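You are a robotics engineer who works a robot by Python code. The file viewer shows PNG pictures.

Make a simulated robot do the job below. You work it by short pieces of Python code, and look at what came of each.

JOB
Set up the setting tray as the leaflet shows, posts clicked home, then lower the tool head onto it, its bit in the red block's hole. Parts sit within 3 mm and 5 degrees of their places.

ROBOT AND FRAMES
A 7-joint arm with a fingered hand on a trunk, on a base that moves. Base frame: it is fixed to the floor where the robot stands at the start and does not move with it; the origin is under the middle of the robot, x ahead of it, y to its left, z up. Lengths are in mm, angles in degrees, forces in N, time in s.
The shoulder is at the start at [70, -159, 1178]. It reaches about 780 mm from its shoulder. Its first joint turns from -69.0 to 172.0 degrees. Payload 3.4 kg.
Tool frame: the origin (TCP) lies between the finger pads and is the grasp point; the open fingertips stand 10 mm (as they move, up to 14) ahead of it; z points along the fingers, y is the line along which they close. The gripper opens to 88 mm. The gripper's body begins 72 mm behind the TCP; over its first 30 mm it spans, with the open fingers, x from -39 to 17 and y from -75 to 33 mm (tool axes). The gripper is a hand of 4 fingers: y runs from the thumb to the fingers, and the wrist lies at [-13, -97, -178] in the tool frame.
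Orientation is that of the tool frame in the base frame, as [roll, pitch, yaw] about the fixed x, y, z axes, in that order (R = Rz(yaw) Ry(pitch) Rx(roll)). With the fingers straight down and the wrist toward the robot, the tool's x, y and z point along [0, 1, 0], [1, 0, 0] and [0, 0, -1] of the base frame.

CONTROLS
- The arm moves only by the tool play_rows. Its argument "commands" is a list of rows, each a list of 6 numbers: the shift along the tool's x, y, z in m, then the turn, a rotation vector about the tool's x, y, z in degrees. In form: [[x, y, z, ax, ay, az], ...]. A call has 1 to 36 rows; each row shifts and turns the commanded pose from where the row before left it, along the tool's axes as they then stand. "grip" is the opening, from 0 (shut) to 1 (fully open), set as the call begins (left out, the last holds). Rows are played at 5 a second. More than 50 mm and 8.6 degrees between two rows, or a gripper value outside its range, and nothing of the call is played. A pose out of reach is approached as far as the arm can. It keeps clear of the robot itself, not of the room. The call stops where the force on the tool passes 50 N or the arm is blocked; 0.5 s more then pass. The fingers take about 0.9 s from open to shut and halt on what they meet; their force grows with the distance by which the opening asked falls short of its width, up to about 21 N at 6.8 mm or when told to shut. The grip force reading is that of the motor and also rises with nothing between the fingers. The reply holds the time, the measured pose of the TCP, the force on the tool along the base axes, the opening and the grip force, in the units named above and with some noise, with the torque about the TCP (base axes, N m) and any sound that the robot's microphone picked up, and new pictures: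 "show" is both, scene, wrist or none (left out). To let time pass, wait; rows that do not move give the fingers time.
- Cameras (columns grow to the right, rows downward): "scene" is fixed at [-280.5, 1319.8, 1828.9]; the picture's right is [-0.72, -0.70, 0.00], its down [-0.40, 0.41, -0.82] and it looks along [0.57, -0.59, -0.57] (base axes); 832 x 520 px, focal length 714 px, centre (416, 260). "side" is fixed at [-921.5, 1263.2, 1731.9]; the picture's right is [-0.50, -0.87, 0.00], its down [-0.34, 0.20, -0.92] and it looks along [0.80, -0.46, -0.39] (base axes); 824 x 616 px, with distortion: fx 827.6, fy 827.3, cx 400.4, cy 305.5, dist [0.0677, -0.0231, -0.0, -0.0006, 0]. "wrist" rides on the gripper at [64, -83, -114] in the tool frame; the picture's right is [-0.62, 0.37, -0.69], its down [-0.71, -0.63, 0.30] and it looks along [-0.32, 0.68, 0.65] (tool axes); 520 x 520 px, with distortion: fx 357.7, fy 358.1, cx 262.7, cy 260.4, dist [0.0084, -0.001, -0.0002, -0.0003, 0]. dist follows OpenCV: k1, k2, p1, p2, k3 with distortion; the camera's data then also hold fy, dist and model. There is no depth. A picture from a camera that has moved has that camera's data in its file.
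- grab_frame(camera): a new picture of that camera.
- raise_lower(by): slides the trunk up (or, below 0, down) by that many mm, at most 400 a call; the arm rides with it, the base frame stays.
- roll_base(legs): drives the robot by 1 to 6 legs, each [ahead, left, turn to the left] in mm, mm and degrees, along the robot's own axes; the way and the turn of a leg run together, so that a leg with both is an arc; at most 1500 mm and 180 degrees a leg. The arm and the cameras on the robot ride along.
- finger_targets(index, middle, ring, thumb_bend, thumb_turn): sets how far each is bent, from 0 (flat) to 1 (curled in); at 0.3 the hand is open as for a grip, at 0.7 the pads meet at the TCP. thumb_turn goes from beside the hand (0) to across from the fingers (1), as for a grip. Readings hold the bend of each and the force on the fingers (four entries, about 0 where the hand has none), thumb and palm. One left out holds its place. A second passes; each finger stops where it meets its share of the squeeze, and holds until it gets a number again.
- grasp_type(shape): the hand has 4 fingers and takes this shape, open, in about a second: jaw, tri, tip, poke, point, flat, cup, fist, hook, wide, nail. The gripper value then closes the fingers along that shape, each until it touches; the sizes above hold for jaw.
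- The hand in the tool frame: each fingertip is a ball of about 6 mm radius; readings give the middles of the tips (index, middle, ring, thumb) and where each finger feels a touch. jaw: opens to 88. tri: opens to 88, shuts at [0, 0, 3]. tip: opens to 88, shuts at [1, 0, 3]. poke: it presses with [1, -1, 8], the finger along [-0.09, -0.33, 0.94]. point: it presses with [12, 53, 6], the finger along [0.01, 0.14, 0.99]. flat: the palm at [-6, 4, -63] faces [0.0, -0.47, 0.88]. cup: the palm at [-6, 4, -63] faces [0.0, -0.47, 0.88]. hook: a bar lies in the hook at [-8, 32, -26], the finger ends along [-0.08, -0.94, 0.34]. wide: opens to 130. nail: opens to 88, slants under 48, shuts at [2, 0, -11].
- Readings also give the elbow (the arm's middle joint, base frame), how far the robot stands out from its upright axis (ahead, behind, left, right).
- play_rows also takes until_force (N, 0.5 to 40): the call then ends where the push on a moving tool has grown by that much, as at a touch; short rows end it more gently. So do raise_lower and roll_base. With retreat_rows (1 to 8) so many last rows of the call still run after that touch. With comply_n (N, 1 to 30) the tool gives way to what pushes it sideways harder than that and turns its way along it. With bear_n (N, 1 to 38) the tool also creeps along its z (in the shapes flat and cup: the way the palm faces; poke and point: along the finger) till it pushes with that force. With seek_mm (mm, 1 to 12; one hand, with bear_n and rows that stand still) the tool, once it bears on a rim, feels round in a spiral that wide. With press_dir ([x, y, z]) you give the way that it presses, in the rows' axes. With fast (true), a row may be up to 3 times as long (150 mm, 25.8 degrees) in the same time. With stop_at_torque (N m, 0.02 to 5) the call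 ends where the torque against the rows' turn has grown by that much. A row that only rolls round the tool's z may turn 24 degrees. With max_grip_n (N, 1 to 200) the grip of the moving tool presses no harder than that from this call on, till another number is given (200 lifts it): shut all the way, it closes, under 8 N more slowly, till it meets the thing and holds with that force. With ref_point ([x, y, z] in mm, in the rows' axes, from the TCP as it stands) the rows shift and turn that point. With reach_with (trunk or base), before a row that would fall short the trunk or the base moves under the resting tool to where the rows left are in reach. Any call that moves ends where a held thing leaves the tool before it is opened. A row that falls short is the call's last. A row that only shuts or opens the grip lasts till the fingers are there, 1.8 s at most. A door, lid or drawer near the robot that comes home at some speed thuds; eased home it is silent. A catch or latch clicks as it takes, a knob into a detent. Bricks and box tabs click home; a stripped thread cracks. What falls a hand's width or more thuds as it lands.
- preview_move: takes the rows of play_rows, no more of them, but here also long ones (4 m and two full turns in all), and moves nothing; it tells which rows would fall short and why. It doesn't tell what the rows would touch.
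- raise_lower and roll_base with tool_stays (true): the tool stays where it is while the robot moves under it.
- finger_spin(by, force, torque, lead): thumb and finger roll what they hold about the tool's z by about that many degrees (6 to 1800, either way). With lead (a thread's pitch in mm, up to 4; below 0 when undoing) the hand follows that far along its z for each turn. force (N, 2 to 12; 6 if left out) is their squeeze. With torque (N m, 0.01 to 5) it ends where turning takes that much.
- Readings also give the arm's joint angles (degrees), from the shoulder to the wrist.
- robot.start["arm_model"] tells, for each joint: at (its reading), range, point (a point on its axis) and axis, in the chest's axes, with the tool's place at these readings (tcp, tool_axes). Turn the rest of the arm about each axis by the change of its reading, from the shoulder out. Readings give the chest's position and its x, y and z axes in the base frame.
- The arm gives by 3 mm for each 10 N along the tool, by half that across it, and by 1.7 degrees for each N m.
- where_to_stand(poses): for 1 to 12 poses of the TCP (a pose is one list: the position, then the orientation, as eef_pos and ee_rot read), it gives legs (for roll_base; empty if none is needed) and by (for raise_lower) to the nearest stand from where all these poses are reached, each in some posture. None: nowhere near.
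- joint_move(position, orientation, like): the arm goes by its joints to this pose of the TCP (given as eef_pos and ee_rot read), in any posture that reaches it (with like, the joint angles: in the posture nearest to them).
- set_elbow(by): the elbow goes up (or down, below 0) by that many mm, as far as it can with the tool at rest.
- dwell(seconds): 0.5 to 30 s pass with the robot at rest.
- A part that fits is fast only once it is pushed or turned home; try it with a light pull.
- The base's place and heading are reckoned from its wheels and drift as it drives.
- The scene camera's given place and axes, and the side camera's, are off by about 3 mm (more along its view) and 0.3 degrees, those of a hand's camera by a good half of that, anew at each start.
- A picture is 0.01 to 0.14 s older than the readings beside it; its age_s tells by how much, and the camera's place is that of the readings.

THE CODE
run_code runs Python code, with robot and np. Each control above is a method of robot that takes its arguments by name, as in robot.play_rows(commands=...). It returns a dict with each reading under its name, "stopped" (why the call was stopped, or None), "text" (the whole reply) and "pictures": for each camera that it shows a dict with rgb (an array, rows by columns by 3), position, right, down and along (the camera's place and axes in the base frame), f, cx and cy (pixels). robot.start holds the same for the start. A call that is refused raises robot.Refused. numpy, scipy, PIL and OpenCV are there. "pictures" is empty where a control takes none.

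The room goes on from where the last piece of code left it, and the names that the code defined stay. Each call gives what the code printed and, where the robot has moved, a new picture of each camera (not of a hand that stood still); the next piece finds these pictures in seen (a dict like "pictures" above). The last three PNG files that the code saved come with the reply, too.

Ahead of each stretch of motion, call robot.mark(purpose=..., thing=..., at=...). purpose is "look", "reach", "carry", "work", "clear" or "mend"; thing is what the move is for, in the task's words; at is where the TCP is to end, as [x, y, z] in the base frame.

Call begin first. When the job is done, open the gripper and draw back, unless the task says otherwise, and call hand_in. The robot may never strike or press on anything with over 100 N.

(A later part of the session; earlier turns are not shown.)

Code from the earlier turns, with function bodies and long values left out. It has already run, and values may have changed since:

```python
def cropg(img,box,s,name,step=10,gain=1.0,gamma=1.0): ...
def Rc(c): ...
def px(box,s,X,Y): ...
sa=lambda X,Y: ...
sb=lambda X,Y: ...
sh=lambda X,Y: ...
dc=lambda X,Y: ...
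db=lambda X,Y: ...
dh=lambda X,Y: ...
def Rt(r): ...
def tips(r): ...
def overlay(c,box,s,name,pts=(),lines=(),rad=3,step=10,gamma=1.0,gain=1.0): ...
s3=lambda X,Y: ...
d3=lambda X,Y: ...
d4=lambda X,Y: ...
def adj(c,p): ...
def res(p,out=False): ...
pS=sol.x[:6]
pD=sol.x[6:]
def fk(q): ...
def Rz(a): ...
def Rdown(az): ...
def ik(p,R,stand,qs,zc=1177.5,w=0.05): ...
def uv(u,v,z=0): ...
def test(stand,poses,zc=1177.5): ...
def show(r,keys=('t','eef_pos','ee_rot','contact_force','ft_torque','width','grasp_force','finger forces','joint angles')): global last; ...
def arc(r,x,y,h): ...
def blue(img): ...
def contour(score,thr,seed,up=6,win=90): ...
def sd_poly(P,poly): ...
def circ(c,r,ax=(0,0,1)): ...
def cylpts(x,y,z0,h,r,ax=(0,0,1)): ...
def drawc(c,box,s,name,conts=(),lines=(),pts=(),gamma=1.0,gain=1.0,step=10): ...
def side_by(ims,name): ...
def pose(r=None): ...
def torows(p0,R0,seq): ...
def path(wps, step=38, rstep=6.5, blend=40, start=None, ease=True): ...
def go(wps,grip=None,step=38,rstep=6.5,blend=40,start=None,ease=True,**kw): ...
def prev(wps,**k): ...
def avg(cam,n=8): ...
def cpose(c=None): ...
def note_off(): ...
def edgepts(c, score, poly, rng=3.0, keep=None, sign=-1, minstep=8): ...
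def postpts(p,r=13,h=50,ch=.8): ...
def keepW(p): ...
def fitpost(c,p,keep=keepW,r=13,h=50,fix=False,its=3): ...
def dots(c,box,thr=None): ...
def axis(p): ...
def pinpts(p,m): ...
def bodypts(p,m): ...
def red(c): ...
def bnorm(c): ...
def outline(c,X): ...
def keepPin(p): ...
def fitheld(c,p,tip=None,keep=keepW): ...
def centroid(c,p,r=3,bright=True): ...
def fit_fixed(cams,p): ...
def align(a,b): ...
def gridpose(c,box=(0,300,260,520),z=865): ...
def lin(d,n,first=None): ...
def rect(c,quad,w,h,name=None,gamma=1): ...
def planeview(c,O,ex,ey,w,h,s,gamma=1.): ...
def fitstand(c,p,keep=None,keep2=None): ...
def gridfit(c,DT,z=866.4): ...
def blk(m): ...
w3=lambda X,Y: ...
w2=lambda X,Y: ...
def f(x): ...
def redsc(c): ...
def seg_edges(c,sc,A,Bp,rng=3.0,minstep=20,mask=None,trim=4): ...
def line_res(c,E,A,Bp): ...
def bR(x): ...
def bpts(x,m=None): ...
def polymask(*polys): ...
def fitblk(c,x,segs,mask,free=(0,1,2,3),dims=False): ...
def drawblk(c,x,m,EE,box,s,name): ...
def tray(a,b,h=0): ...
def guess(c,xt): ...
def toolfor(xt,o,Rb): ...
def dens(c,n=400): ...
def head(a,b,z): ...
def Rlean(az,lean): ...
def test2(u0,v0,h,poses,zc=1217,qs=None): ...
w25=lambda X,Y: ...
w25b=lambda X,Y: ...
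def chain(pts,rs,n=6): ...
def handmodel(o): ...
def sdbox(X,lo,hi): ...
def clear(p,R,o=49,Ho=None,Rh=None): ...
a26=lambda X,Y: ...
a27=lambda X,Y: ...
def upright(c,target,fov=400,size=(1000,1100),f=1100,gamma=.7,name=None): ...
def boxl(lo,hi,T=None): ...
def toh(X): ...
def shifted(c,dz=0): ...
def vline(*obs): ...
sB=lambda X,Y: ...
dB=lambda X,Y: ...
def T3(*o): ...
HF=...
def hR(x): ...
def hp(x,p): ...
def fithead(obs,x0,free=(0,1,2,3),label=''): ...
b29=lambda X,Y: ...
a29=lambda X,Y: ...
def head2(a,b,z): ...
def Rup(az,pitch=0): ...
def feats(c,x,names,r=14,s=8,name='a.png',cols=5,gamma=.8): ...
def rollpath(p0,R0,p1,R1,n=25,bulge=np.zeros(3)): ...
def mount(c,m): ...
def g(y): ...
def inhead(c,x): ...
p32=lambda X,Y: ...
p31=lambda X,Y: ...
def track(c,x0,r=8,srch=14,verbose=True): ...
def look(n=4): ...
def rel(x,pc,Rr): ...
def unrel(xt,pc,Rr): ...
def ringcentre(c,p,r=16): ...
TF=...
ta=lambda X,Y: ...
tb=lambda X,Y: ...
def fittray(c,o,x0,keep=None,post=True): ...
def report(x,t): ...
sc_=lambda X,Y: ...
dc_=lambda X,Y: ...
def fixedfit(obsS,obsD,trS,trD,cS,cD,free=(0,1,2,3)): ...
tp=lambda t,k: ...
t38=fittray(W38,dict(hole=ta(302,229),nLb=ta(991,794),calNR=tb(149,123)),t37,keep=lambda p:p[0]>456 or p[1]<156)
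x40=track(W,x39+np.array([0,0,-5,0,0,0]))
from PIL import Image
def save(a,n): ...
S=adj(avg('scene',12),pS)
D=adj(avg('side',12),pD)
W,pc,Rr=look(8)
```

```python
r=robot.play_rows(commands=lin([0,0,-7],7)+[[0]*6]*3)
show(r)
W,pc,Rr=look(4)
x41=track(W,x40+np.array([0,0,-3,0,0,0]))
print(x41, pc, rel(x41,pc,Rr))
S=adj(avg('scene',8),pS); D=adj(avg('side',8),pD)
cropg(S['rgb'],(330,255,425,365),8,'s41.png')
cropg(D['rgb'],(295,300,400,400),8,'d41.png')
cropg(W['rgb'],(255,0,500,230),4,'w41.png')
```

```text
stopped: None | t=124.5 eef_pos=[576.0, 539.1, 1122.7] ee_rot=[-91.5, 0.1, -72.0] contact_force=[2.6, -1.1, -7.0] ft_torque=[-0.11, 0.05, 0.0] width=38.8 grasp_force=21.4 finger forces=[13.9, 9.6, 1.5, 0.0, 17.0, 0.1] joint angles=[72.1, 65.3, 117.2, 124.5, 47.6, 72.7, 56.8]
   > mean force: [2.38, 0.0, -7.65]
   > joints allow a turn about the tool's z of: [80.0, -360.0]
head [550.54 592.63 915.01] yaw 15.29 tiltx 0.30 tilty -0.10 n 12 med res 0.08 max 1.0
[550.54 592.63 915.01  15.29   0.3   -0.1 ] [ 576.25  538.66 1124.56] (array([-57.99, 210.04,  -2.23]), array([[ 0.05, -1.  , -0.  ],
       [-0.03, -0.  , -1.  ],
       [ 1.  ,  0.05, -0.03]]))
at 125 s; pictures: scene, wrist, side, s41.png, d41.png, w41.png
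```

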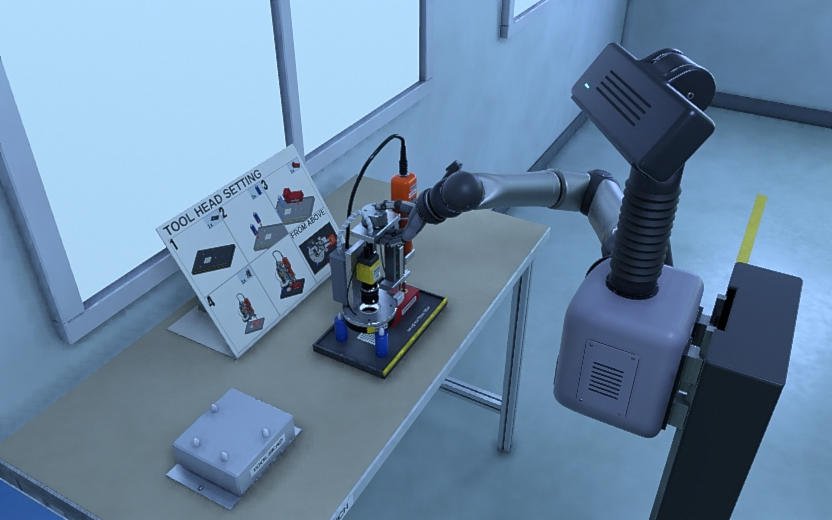

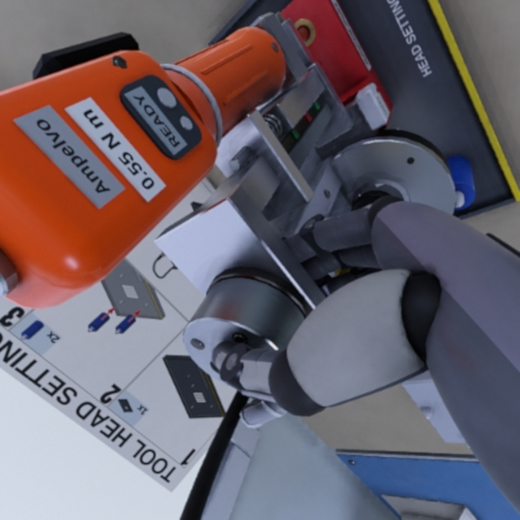

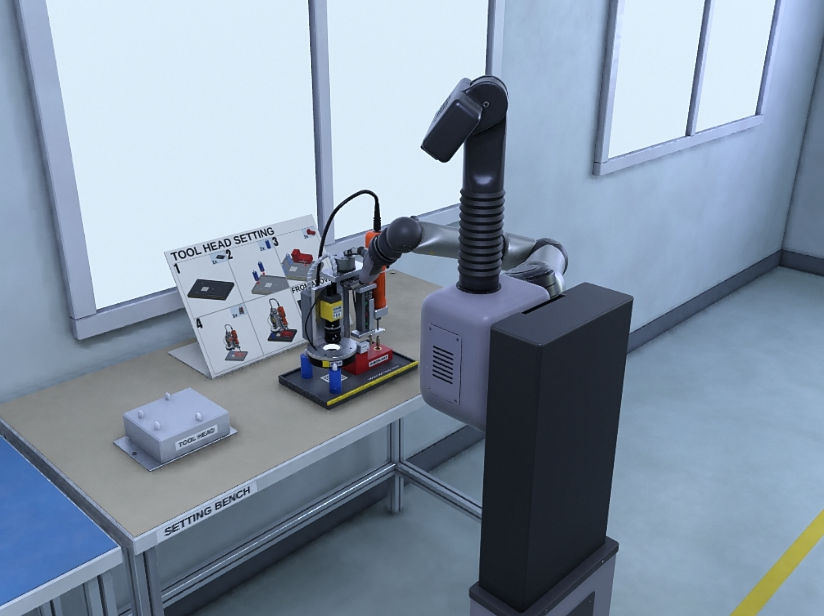

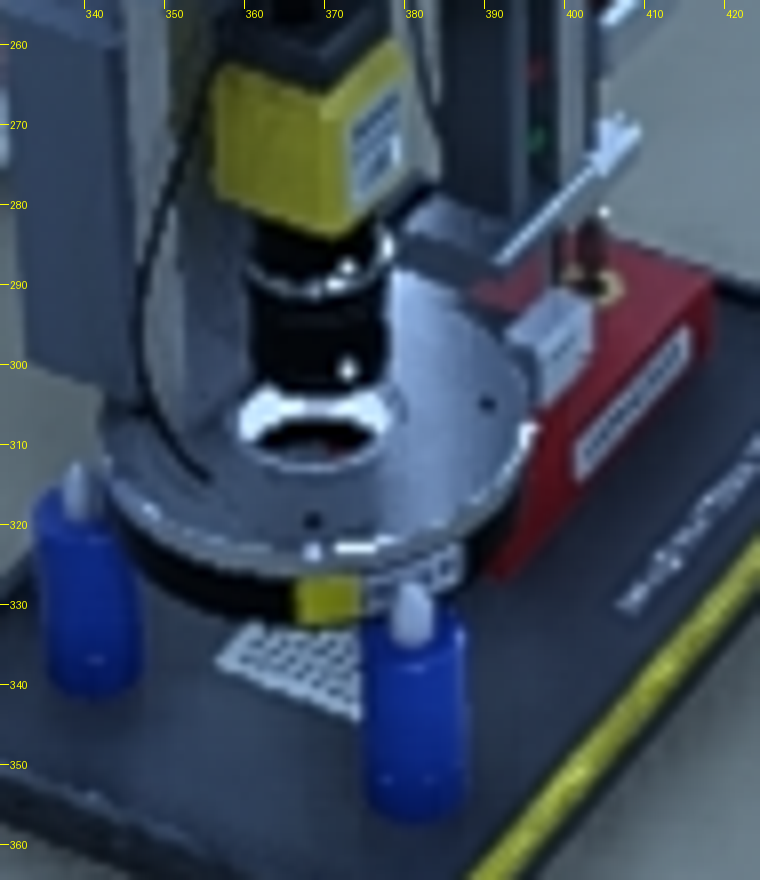

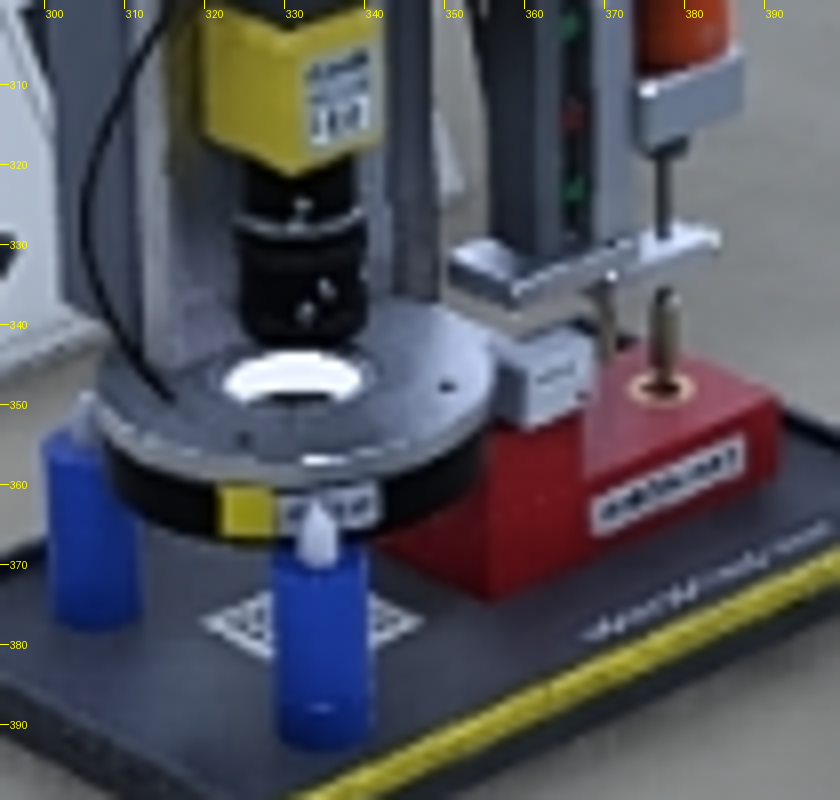

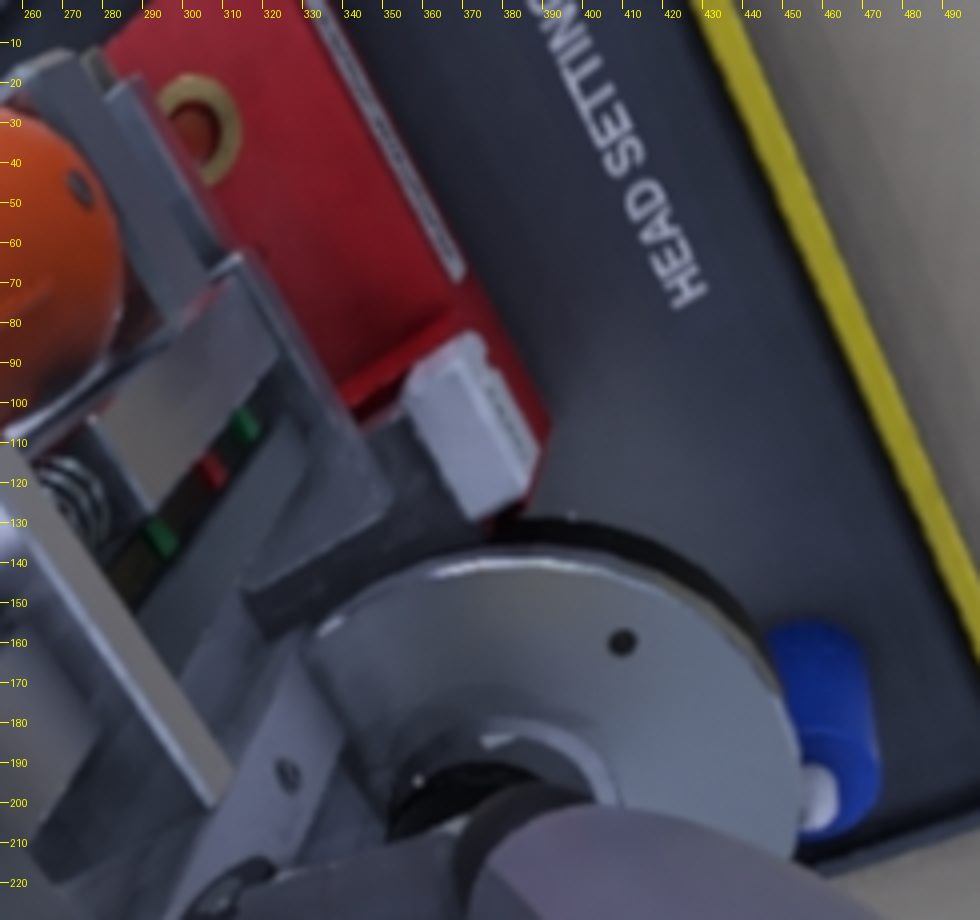

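```python
print(t38)
try: print(t39)
except: pass
print(TF)
cropg(W['rgb'],(275,0,415,140),8,'ta.png')
cropg(W['rgb'],(385,105,520,225),8,'tb.png')
report(x41,t38)
```

```text
[552.29 588.82 862.18  15.95]
{'hole': [0, -135.8, 25.7], 'nLb': [-27.15, -42.3, -0.5], 'nLt': [-27.15, -42.3, 51.9], 'dot': [-16.035, -16.035, 0], 'pinN': [-48.3, 38, 67.2], 'pinF': [48.3, 38, 67.2], 'calNR': [-22.1, -22.1, 0], 'calFL': [22.1, 22.1, 0], 'calNL': [-22.1, 22.1, 0]}
ring centre [-0.64  4.14 52.83] bit [  -1.97 -133.9    22.32] yaw -0.66 tilt [ 0.3 -0.1]
at 125 s; pictures: ta.png, tb.png
```

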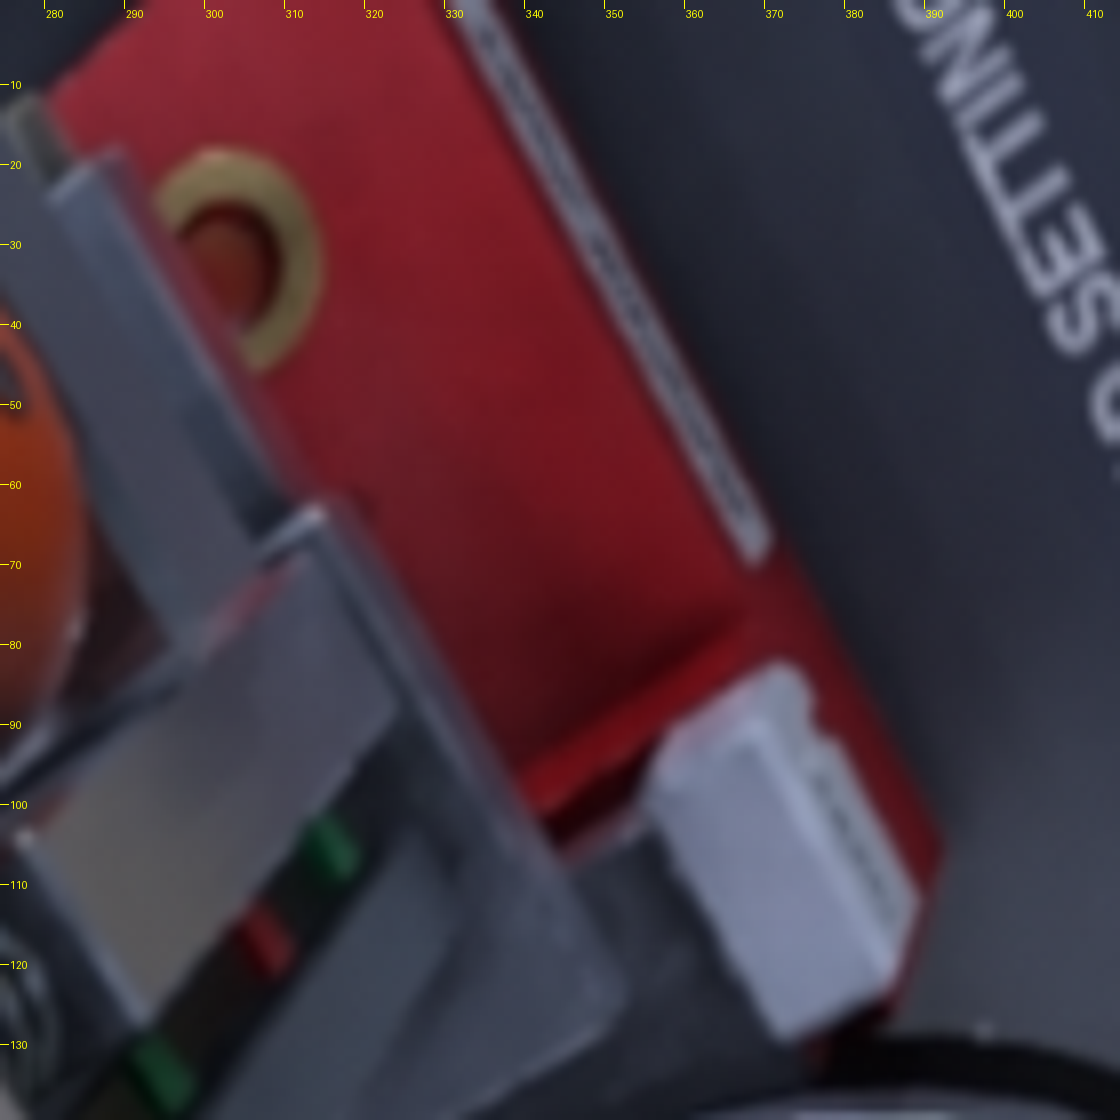

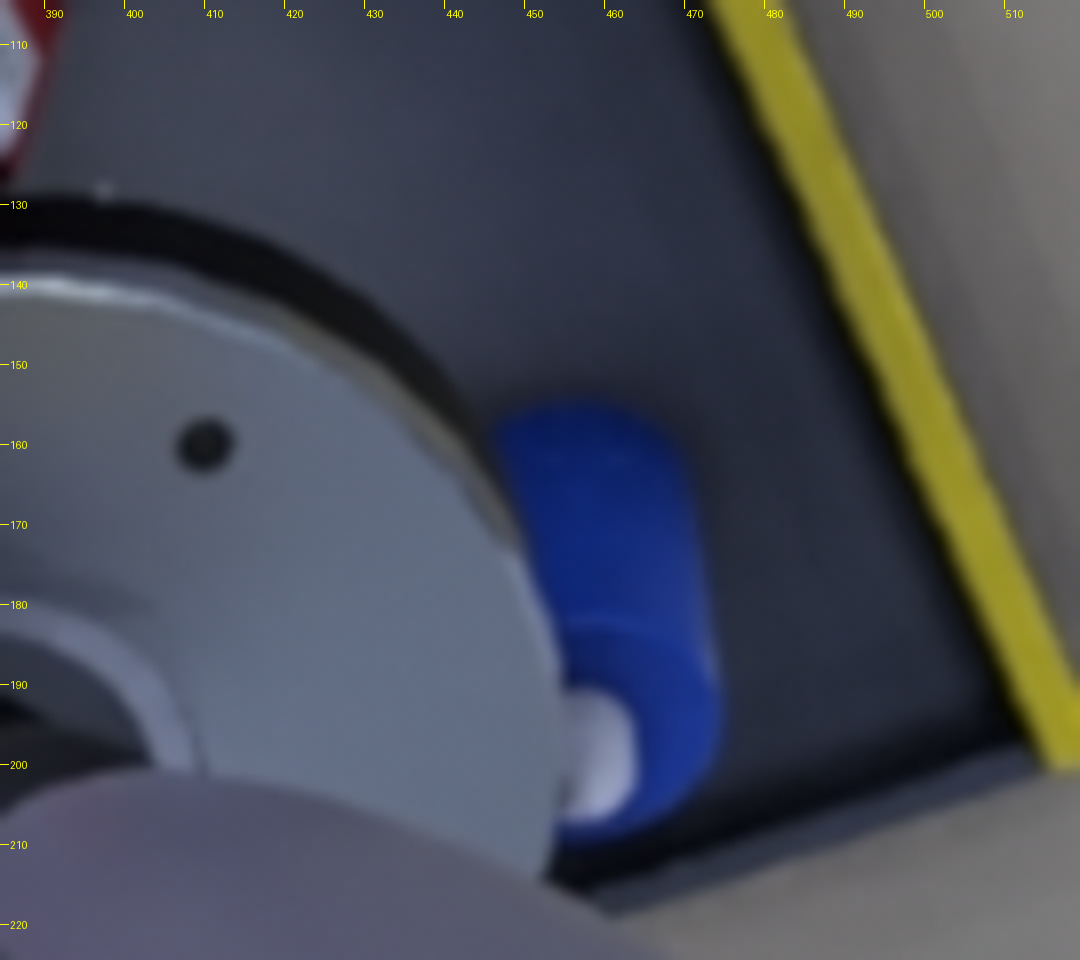

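```python
t41=fittray(W,dict(hole=ta(235,262),nLb=ta(824,1062),calNR=tb(104,190)),t38,keep=lambda p:p[0]>457 or p[1]<158)
report(x41,t41)
r=robot.play_rows(commands=lin([0,0,-3],3)+[[0]*6]*3)
show(r)
W,pc,Rr=look(6)
x42=track(W,x41)
print(x42, pc, 'TCP in head', hR(x42).T@(pc-x42[:3]))
S=adj(avg('scene',8),pS); D=adj(avg('side',8),pD)
cropg(S['rgb'],(330,255,425,365),8,'s41.png')
cropg(D['rgb'],(295,300,400,400),8,'d41.png')
cropg(W['rgb'],(255,0,500,230),4,'w41.png')
```

```text
tray [553.23 590.18 862.56  15.6 ] [ -0.7   0.1  15.7 -26.6   0.5  -0.1] rms 5.68
ring centre [-1.94  3.08 52.45] bit [  -2.42 -134.97   21.94] yaw -0.31 tilt [ 0.3 -0.1]
stopped: None | t=125.8 eef_pos=[576.4, 539.2, 1121.2] ee_rot=[-91.2, 0.2, -72.0] contact_force=[1.8, -0.6, -3.0] ft_torque=[-0.06, -0.02, -0.05] width=37.6 grasp_force=21.1 finger forces=[13.0, 8.0, 0.9, 0.0, 18.8, 0.0] joint angles=[71.9, 65.2, 116.9, 124.3, 47.2, 72.4, 57.0]
   > mean force: [2.26, -0.93, -3.08]
   > joints allow a turn about the tool's z of: [80.0, -360.0]
head [550.91 590.47 914.94] yaw 15.46 tiltx 0.12 tilty -0.08 n 12 med res 0.11 max 1.0
[550.91 590.47 914.94  15.46   0.12  -0.08] [ 576.63  537.38 1123.18] TCP in head [ 10.94 -57.58 208.34]
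at 126 s; pictures: scene, wrist, side, s41.png, d41.png, w41.png
```

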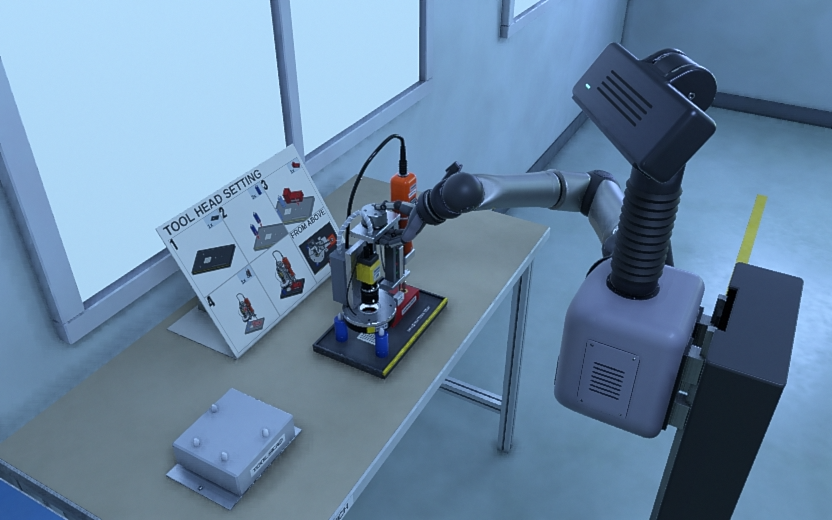

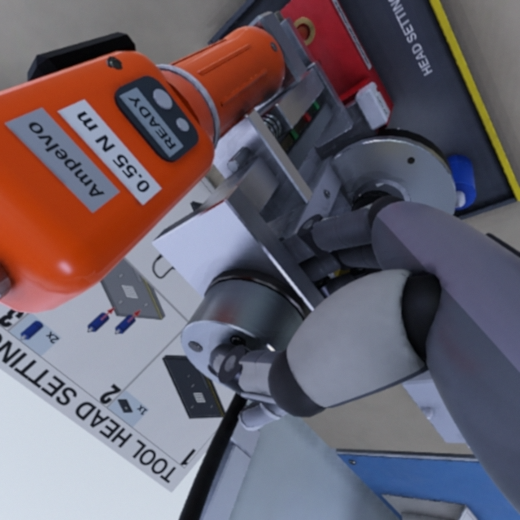

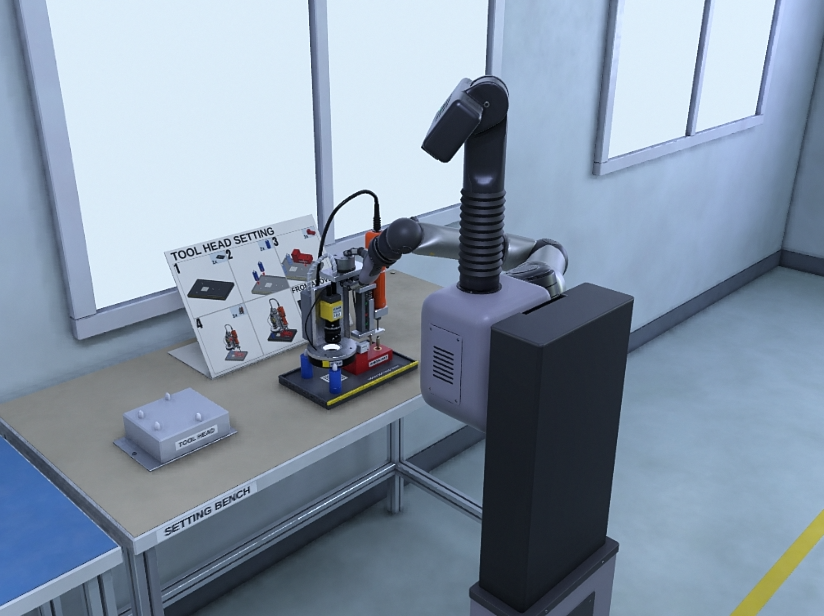

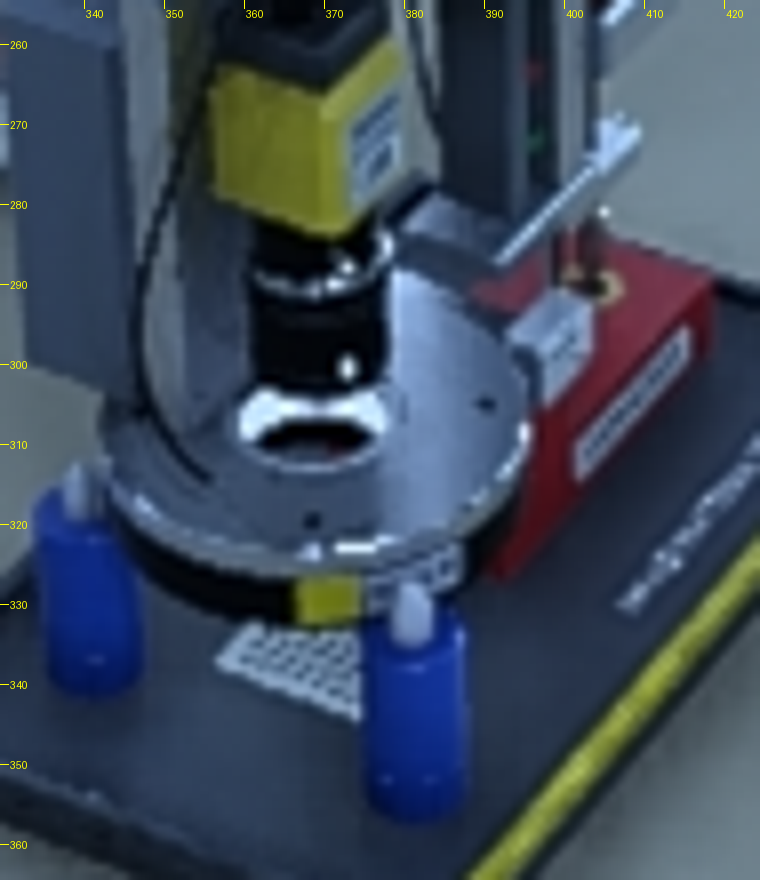

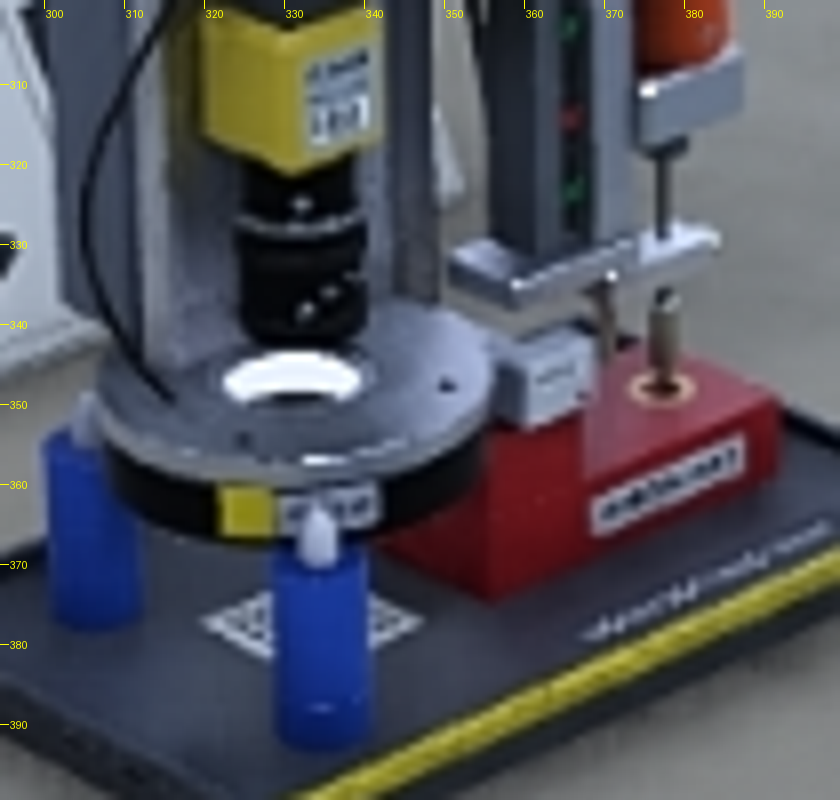

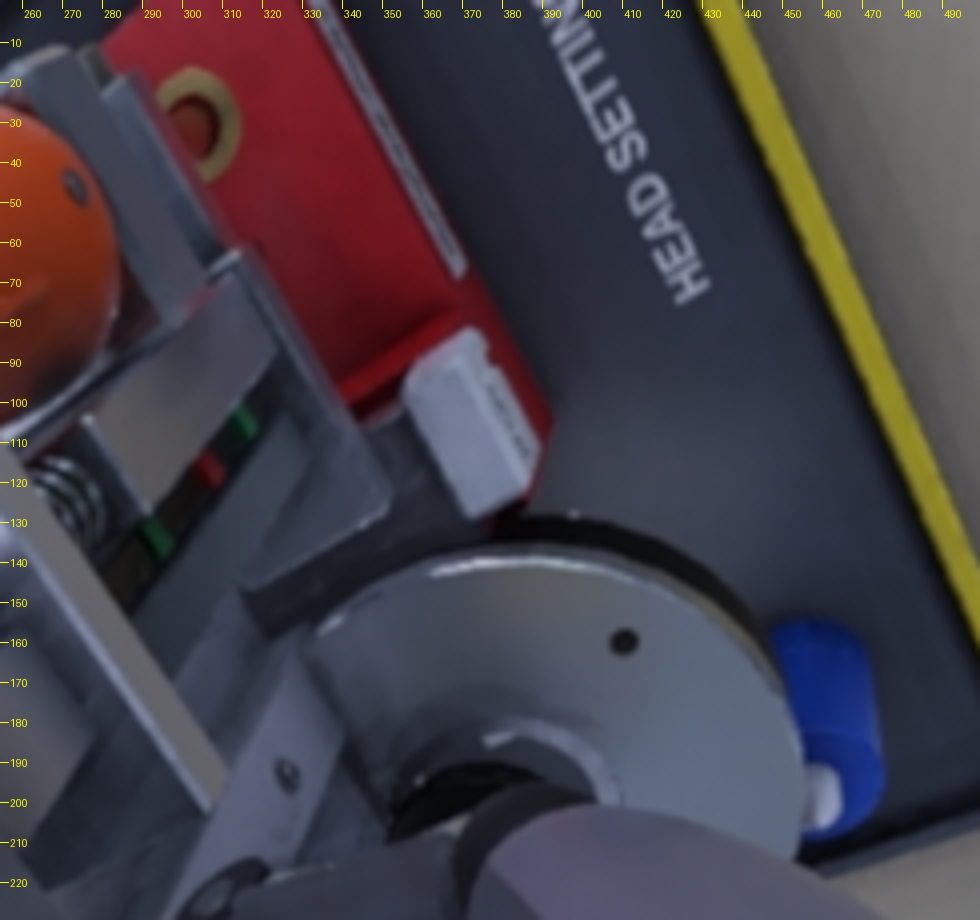

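```python
ea=Rz(15.63)@np.array([1,0,0.])
pe=pc-60*ea+[0,0,-4]
robot.mark(purpose='clear',thing='tool head',at=[float(v) for v in pe])
r=robot.play_rows(commands=lin([0,0,-4],4)+[[0]*6]*3,grip=0.68)
show(r)
W,pc,Rr=look(6)
x43=track(W,x42)
print(x43, pc, 'TCP in head', hR(x43).T@(pc-x43[:3]))
for k in r:
    if 'tip' in k or 'touch' in k: print(k,r[k])
S=adj(avg('scene',8),pS); D=adj(avg('side',8),pD)
cropg(D['rgb'],(295,225,420,400),5,'d41.png')
cropg(S['rgb'],(320,170,450,365),5,'s41.png')
cropg(W['rgb'],(255,0,500,230),4,'w41.png')
```

```text
stopped: None | t=129.4 eef_pos=[575.6, 539.6, 1114.7] ee_rot=[-91.7, 0.2, -71.9] contact_force=[-0.6, -0.1, 0.0] ft_torque=[0.03, -0.01, -0.01] width=60.2 grasp_force=0.0 finger forces=[0.0, 0.0, 0.1, 0.0, 0.0, 0.0] joint angles=[71.3, 65.3, 116.0, 124.2, 46.4, 71.6, 57.6]
   > mean force: [0.04, 0.03, -0.14]
   > joints allow a turn about the tool's z of: [70.0, -360.0]
head [551.02 591.26 913.91] yaw 15.55 tiltx 0.12 tilty -0.05 n 13 med res 0.15 max 1.2
[551.02 591.26 913.91  15.55   0.12  -0.05] [ 575.77  538.73 1114.07] TCP in head [  9.96 -56.82 200.26]
fingertips [[5.3, 35.8, 3.2], [-9.1, 36.5, 3.1], [-23.0, 36.7, 0.1], [-0.2, -37.0, 2.1]]
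at 129 s; pictures: scene, wrist, side, d41.png, s41.png, w41.png
```

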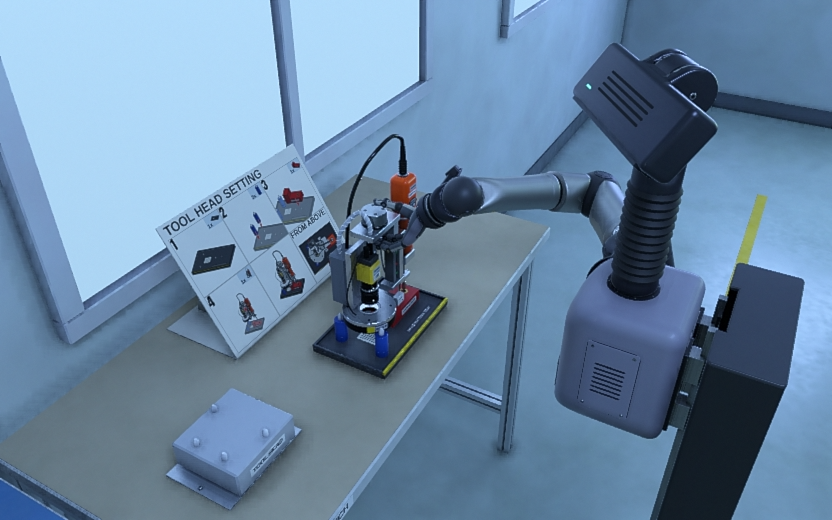

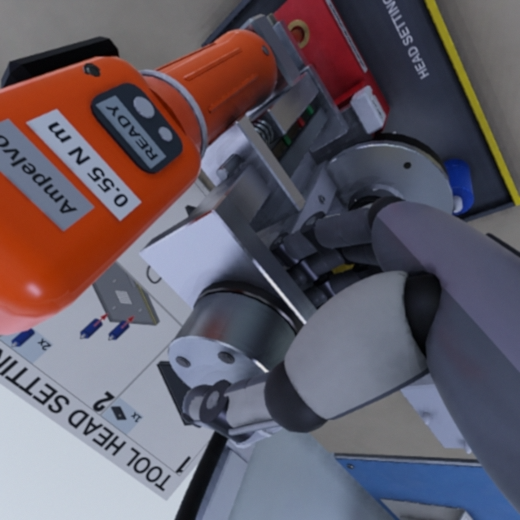

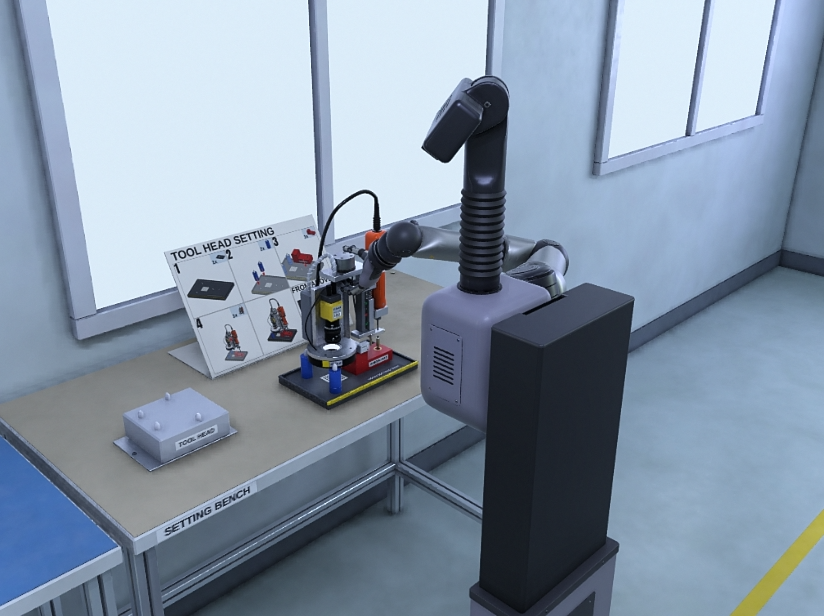

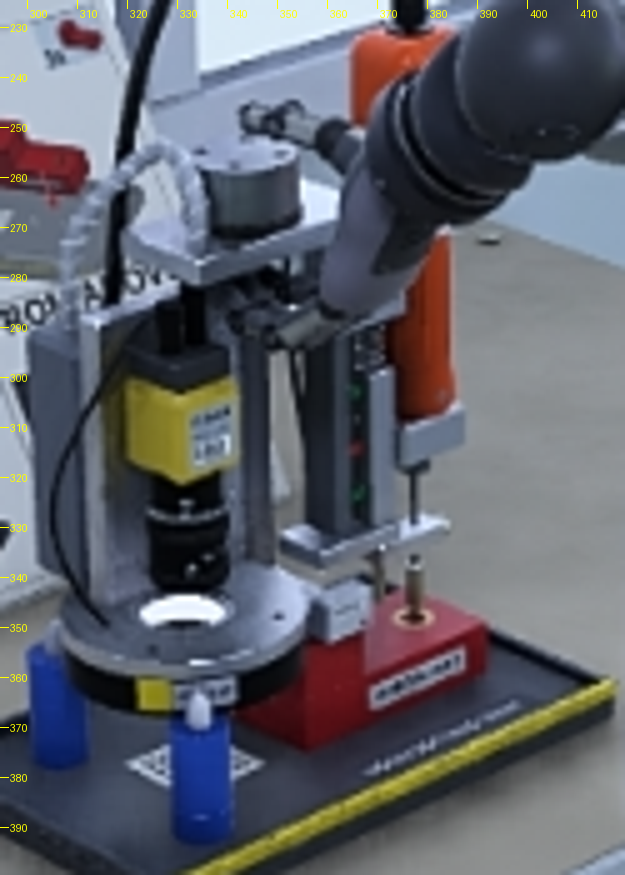

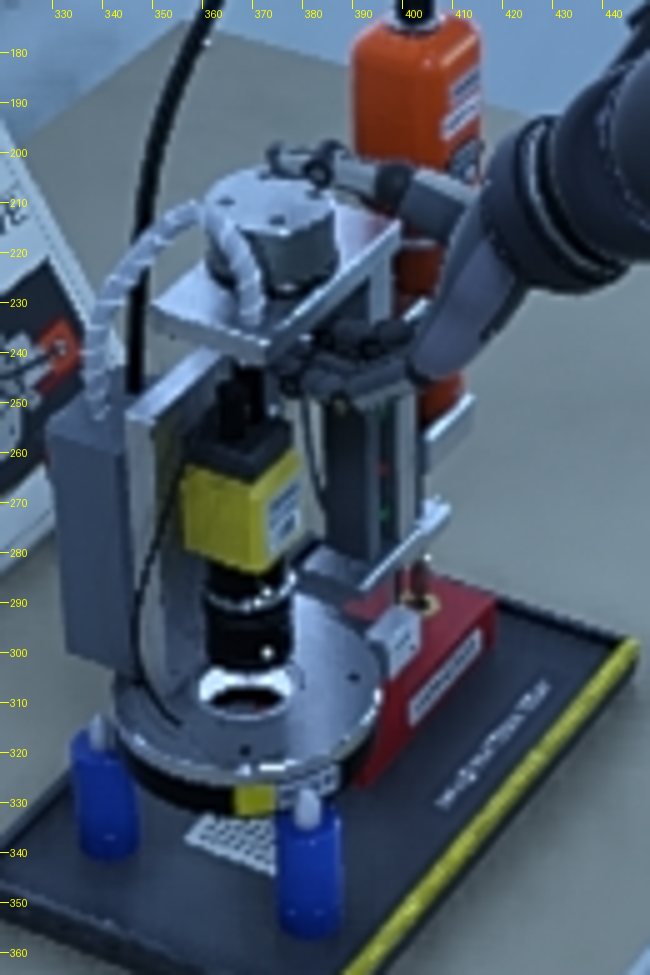

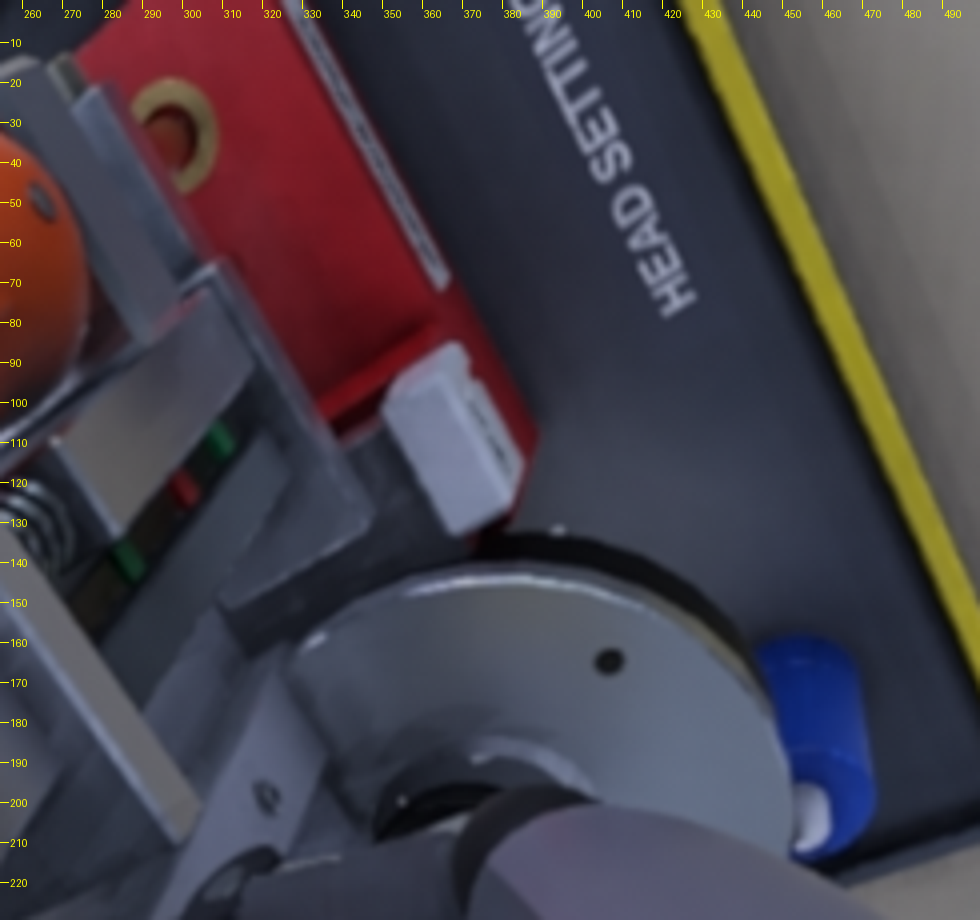

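```python
rows=lin(-60*ea+np.array([0,0,2.]),8)
p=robot.preview_move(commands=rows); print(p['text'][:400])
r=robot.play_rows(commands=rows)
show(r)
W,pc,Rr=look(6)
x44=track(W,x43)
print(x44, pc, 'TCP in head', hR(x44).T@(pc-x44[:3]))
```

```text
every row is in reach
fingertips at the last pose, as now bent (base frame): [[521.0, 520.0, 1079.0], [517.0, 533.0, 1079.0], [510.0, 545.0, 1079.0], [521.0, 524.0, 1152.0]]
stopped: None | t=131.5 eef_pos=[517.6, 523.8, 1115.1] ee_rot=[-91.5, 0.2, -72.1] contact_force=[0.5, 0.0, 0.2] ft_torque=[0.01, 0.02, -0.04] width=60.2 grasp_force=0.1 finger forces=[0.0, 0.0, 0.0, 0.1, 0.0, 0.0] joint angles=[71.4, 74.0, 116.2, 137.9, 47.6, 73.8, 63.7]
   > joints allow a turn about the tool's z of: [300.0, -270.0]
head [550.4  591.91 914.44] yaw 15.39 tiltx 0.08 tilty 0.06 n 12 med res 0.26 max 7.0
[550.4  591.91 914.44  15.39   0.08   0.06] [ 517.3   523.43 1116.99] TCP in head [-50.29 -56.96 202.58]
at 132 s; pictures: scene, wrist, side
```

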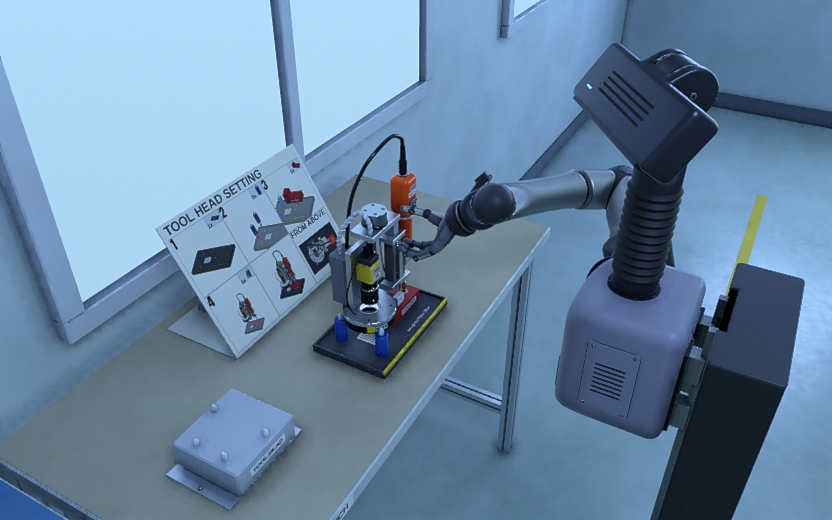

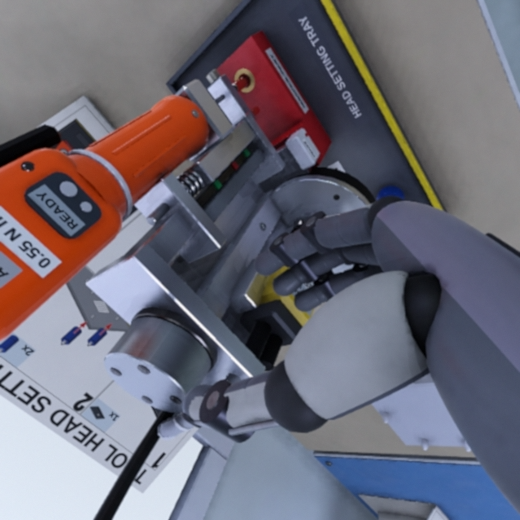

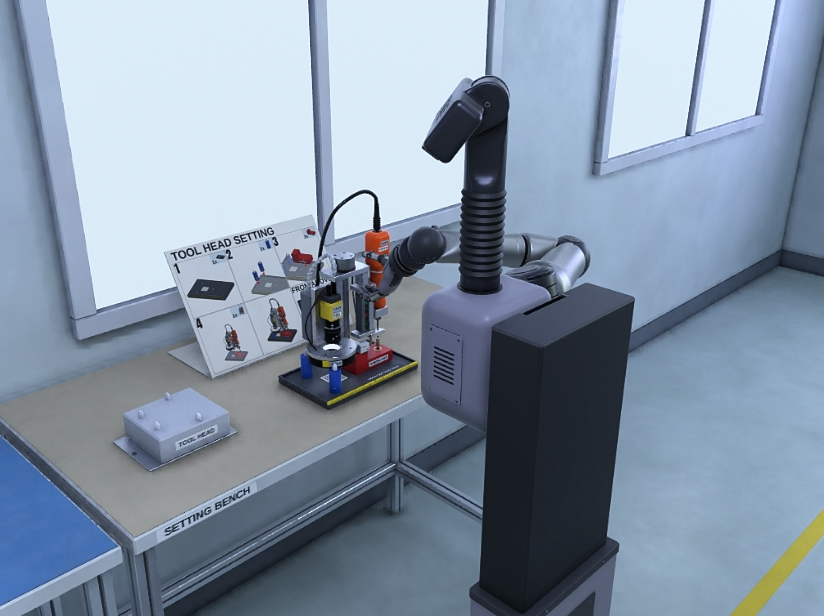

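```python
S=adj(avg('scene',12),pS); D=adj(avg('side',12),pD)
cropg(W['rgb'],(200,20,420,220),5,'w44.png')
cropg(D['rgb'],(160,205,425,415),4,'d44.png')
cropg(S['rgb'],(150,135,455,380),4,'s44.png')
report(x44,t38)
print(r['text'])
```

```text
ring centre [-0.97  3.49 52.25] bit [  -2.15 -134.67   22.26] yaw -0.56 tilt [0.08 0.06]
t: 131.5
eef_pos: [517.6, 523.8, 1115.1]
ee_rot: [-91.5, 0.2, -72.1]
contact_force: [0.5, 0.0, 0.2]
ft_torque: [0.01, 0.02, -0.04]
width: 60.2
grasp_force: 0.1
shape: jaw
bend: [0.42, 0.43, 0.43, 0.43, 0.99]
finger forces: [0.0, 0.0, 0.0, 0.1, 0.0, 0.0]
fingertips: [[5.3, 35.8, 3.2], [-9.1, 36.5, 3.1], [-23.0, 36.7, 0.1], [-0.2, -37.0, 2.1]]
joint angles: [71.4, 74.0, 116.2, 137.9, 47.6, 73.8, 63.7]
elbow: [261.3, 204.9, 1171.1]
joints allow a turn about the tool's z of: [300.0, -270.0]
trunk travel left (down, up): [-813.0, 27.0]
robot x, y, heading: [-17.4, 563.8, 15.7]
stands out: [515.0, 255.0, 256.0, 489.0]
chest position: [-15.1, 563.2, 1190.3]
chest axes: [[0.9626, 0.271, -0.0002], [-0.271, 0.9626, 0.0014], [0.0005, -0.0014, 1.0]]
at 132 s; pictures: w44.png, d44.png, s44.png
```

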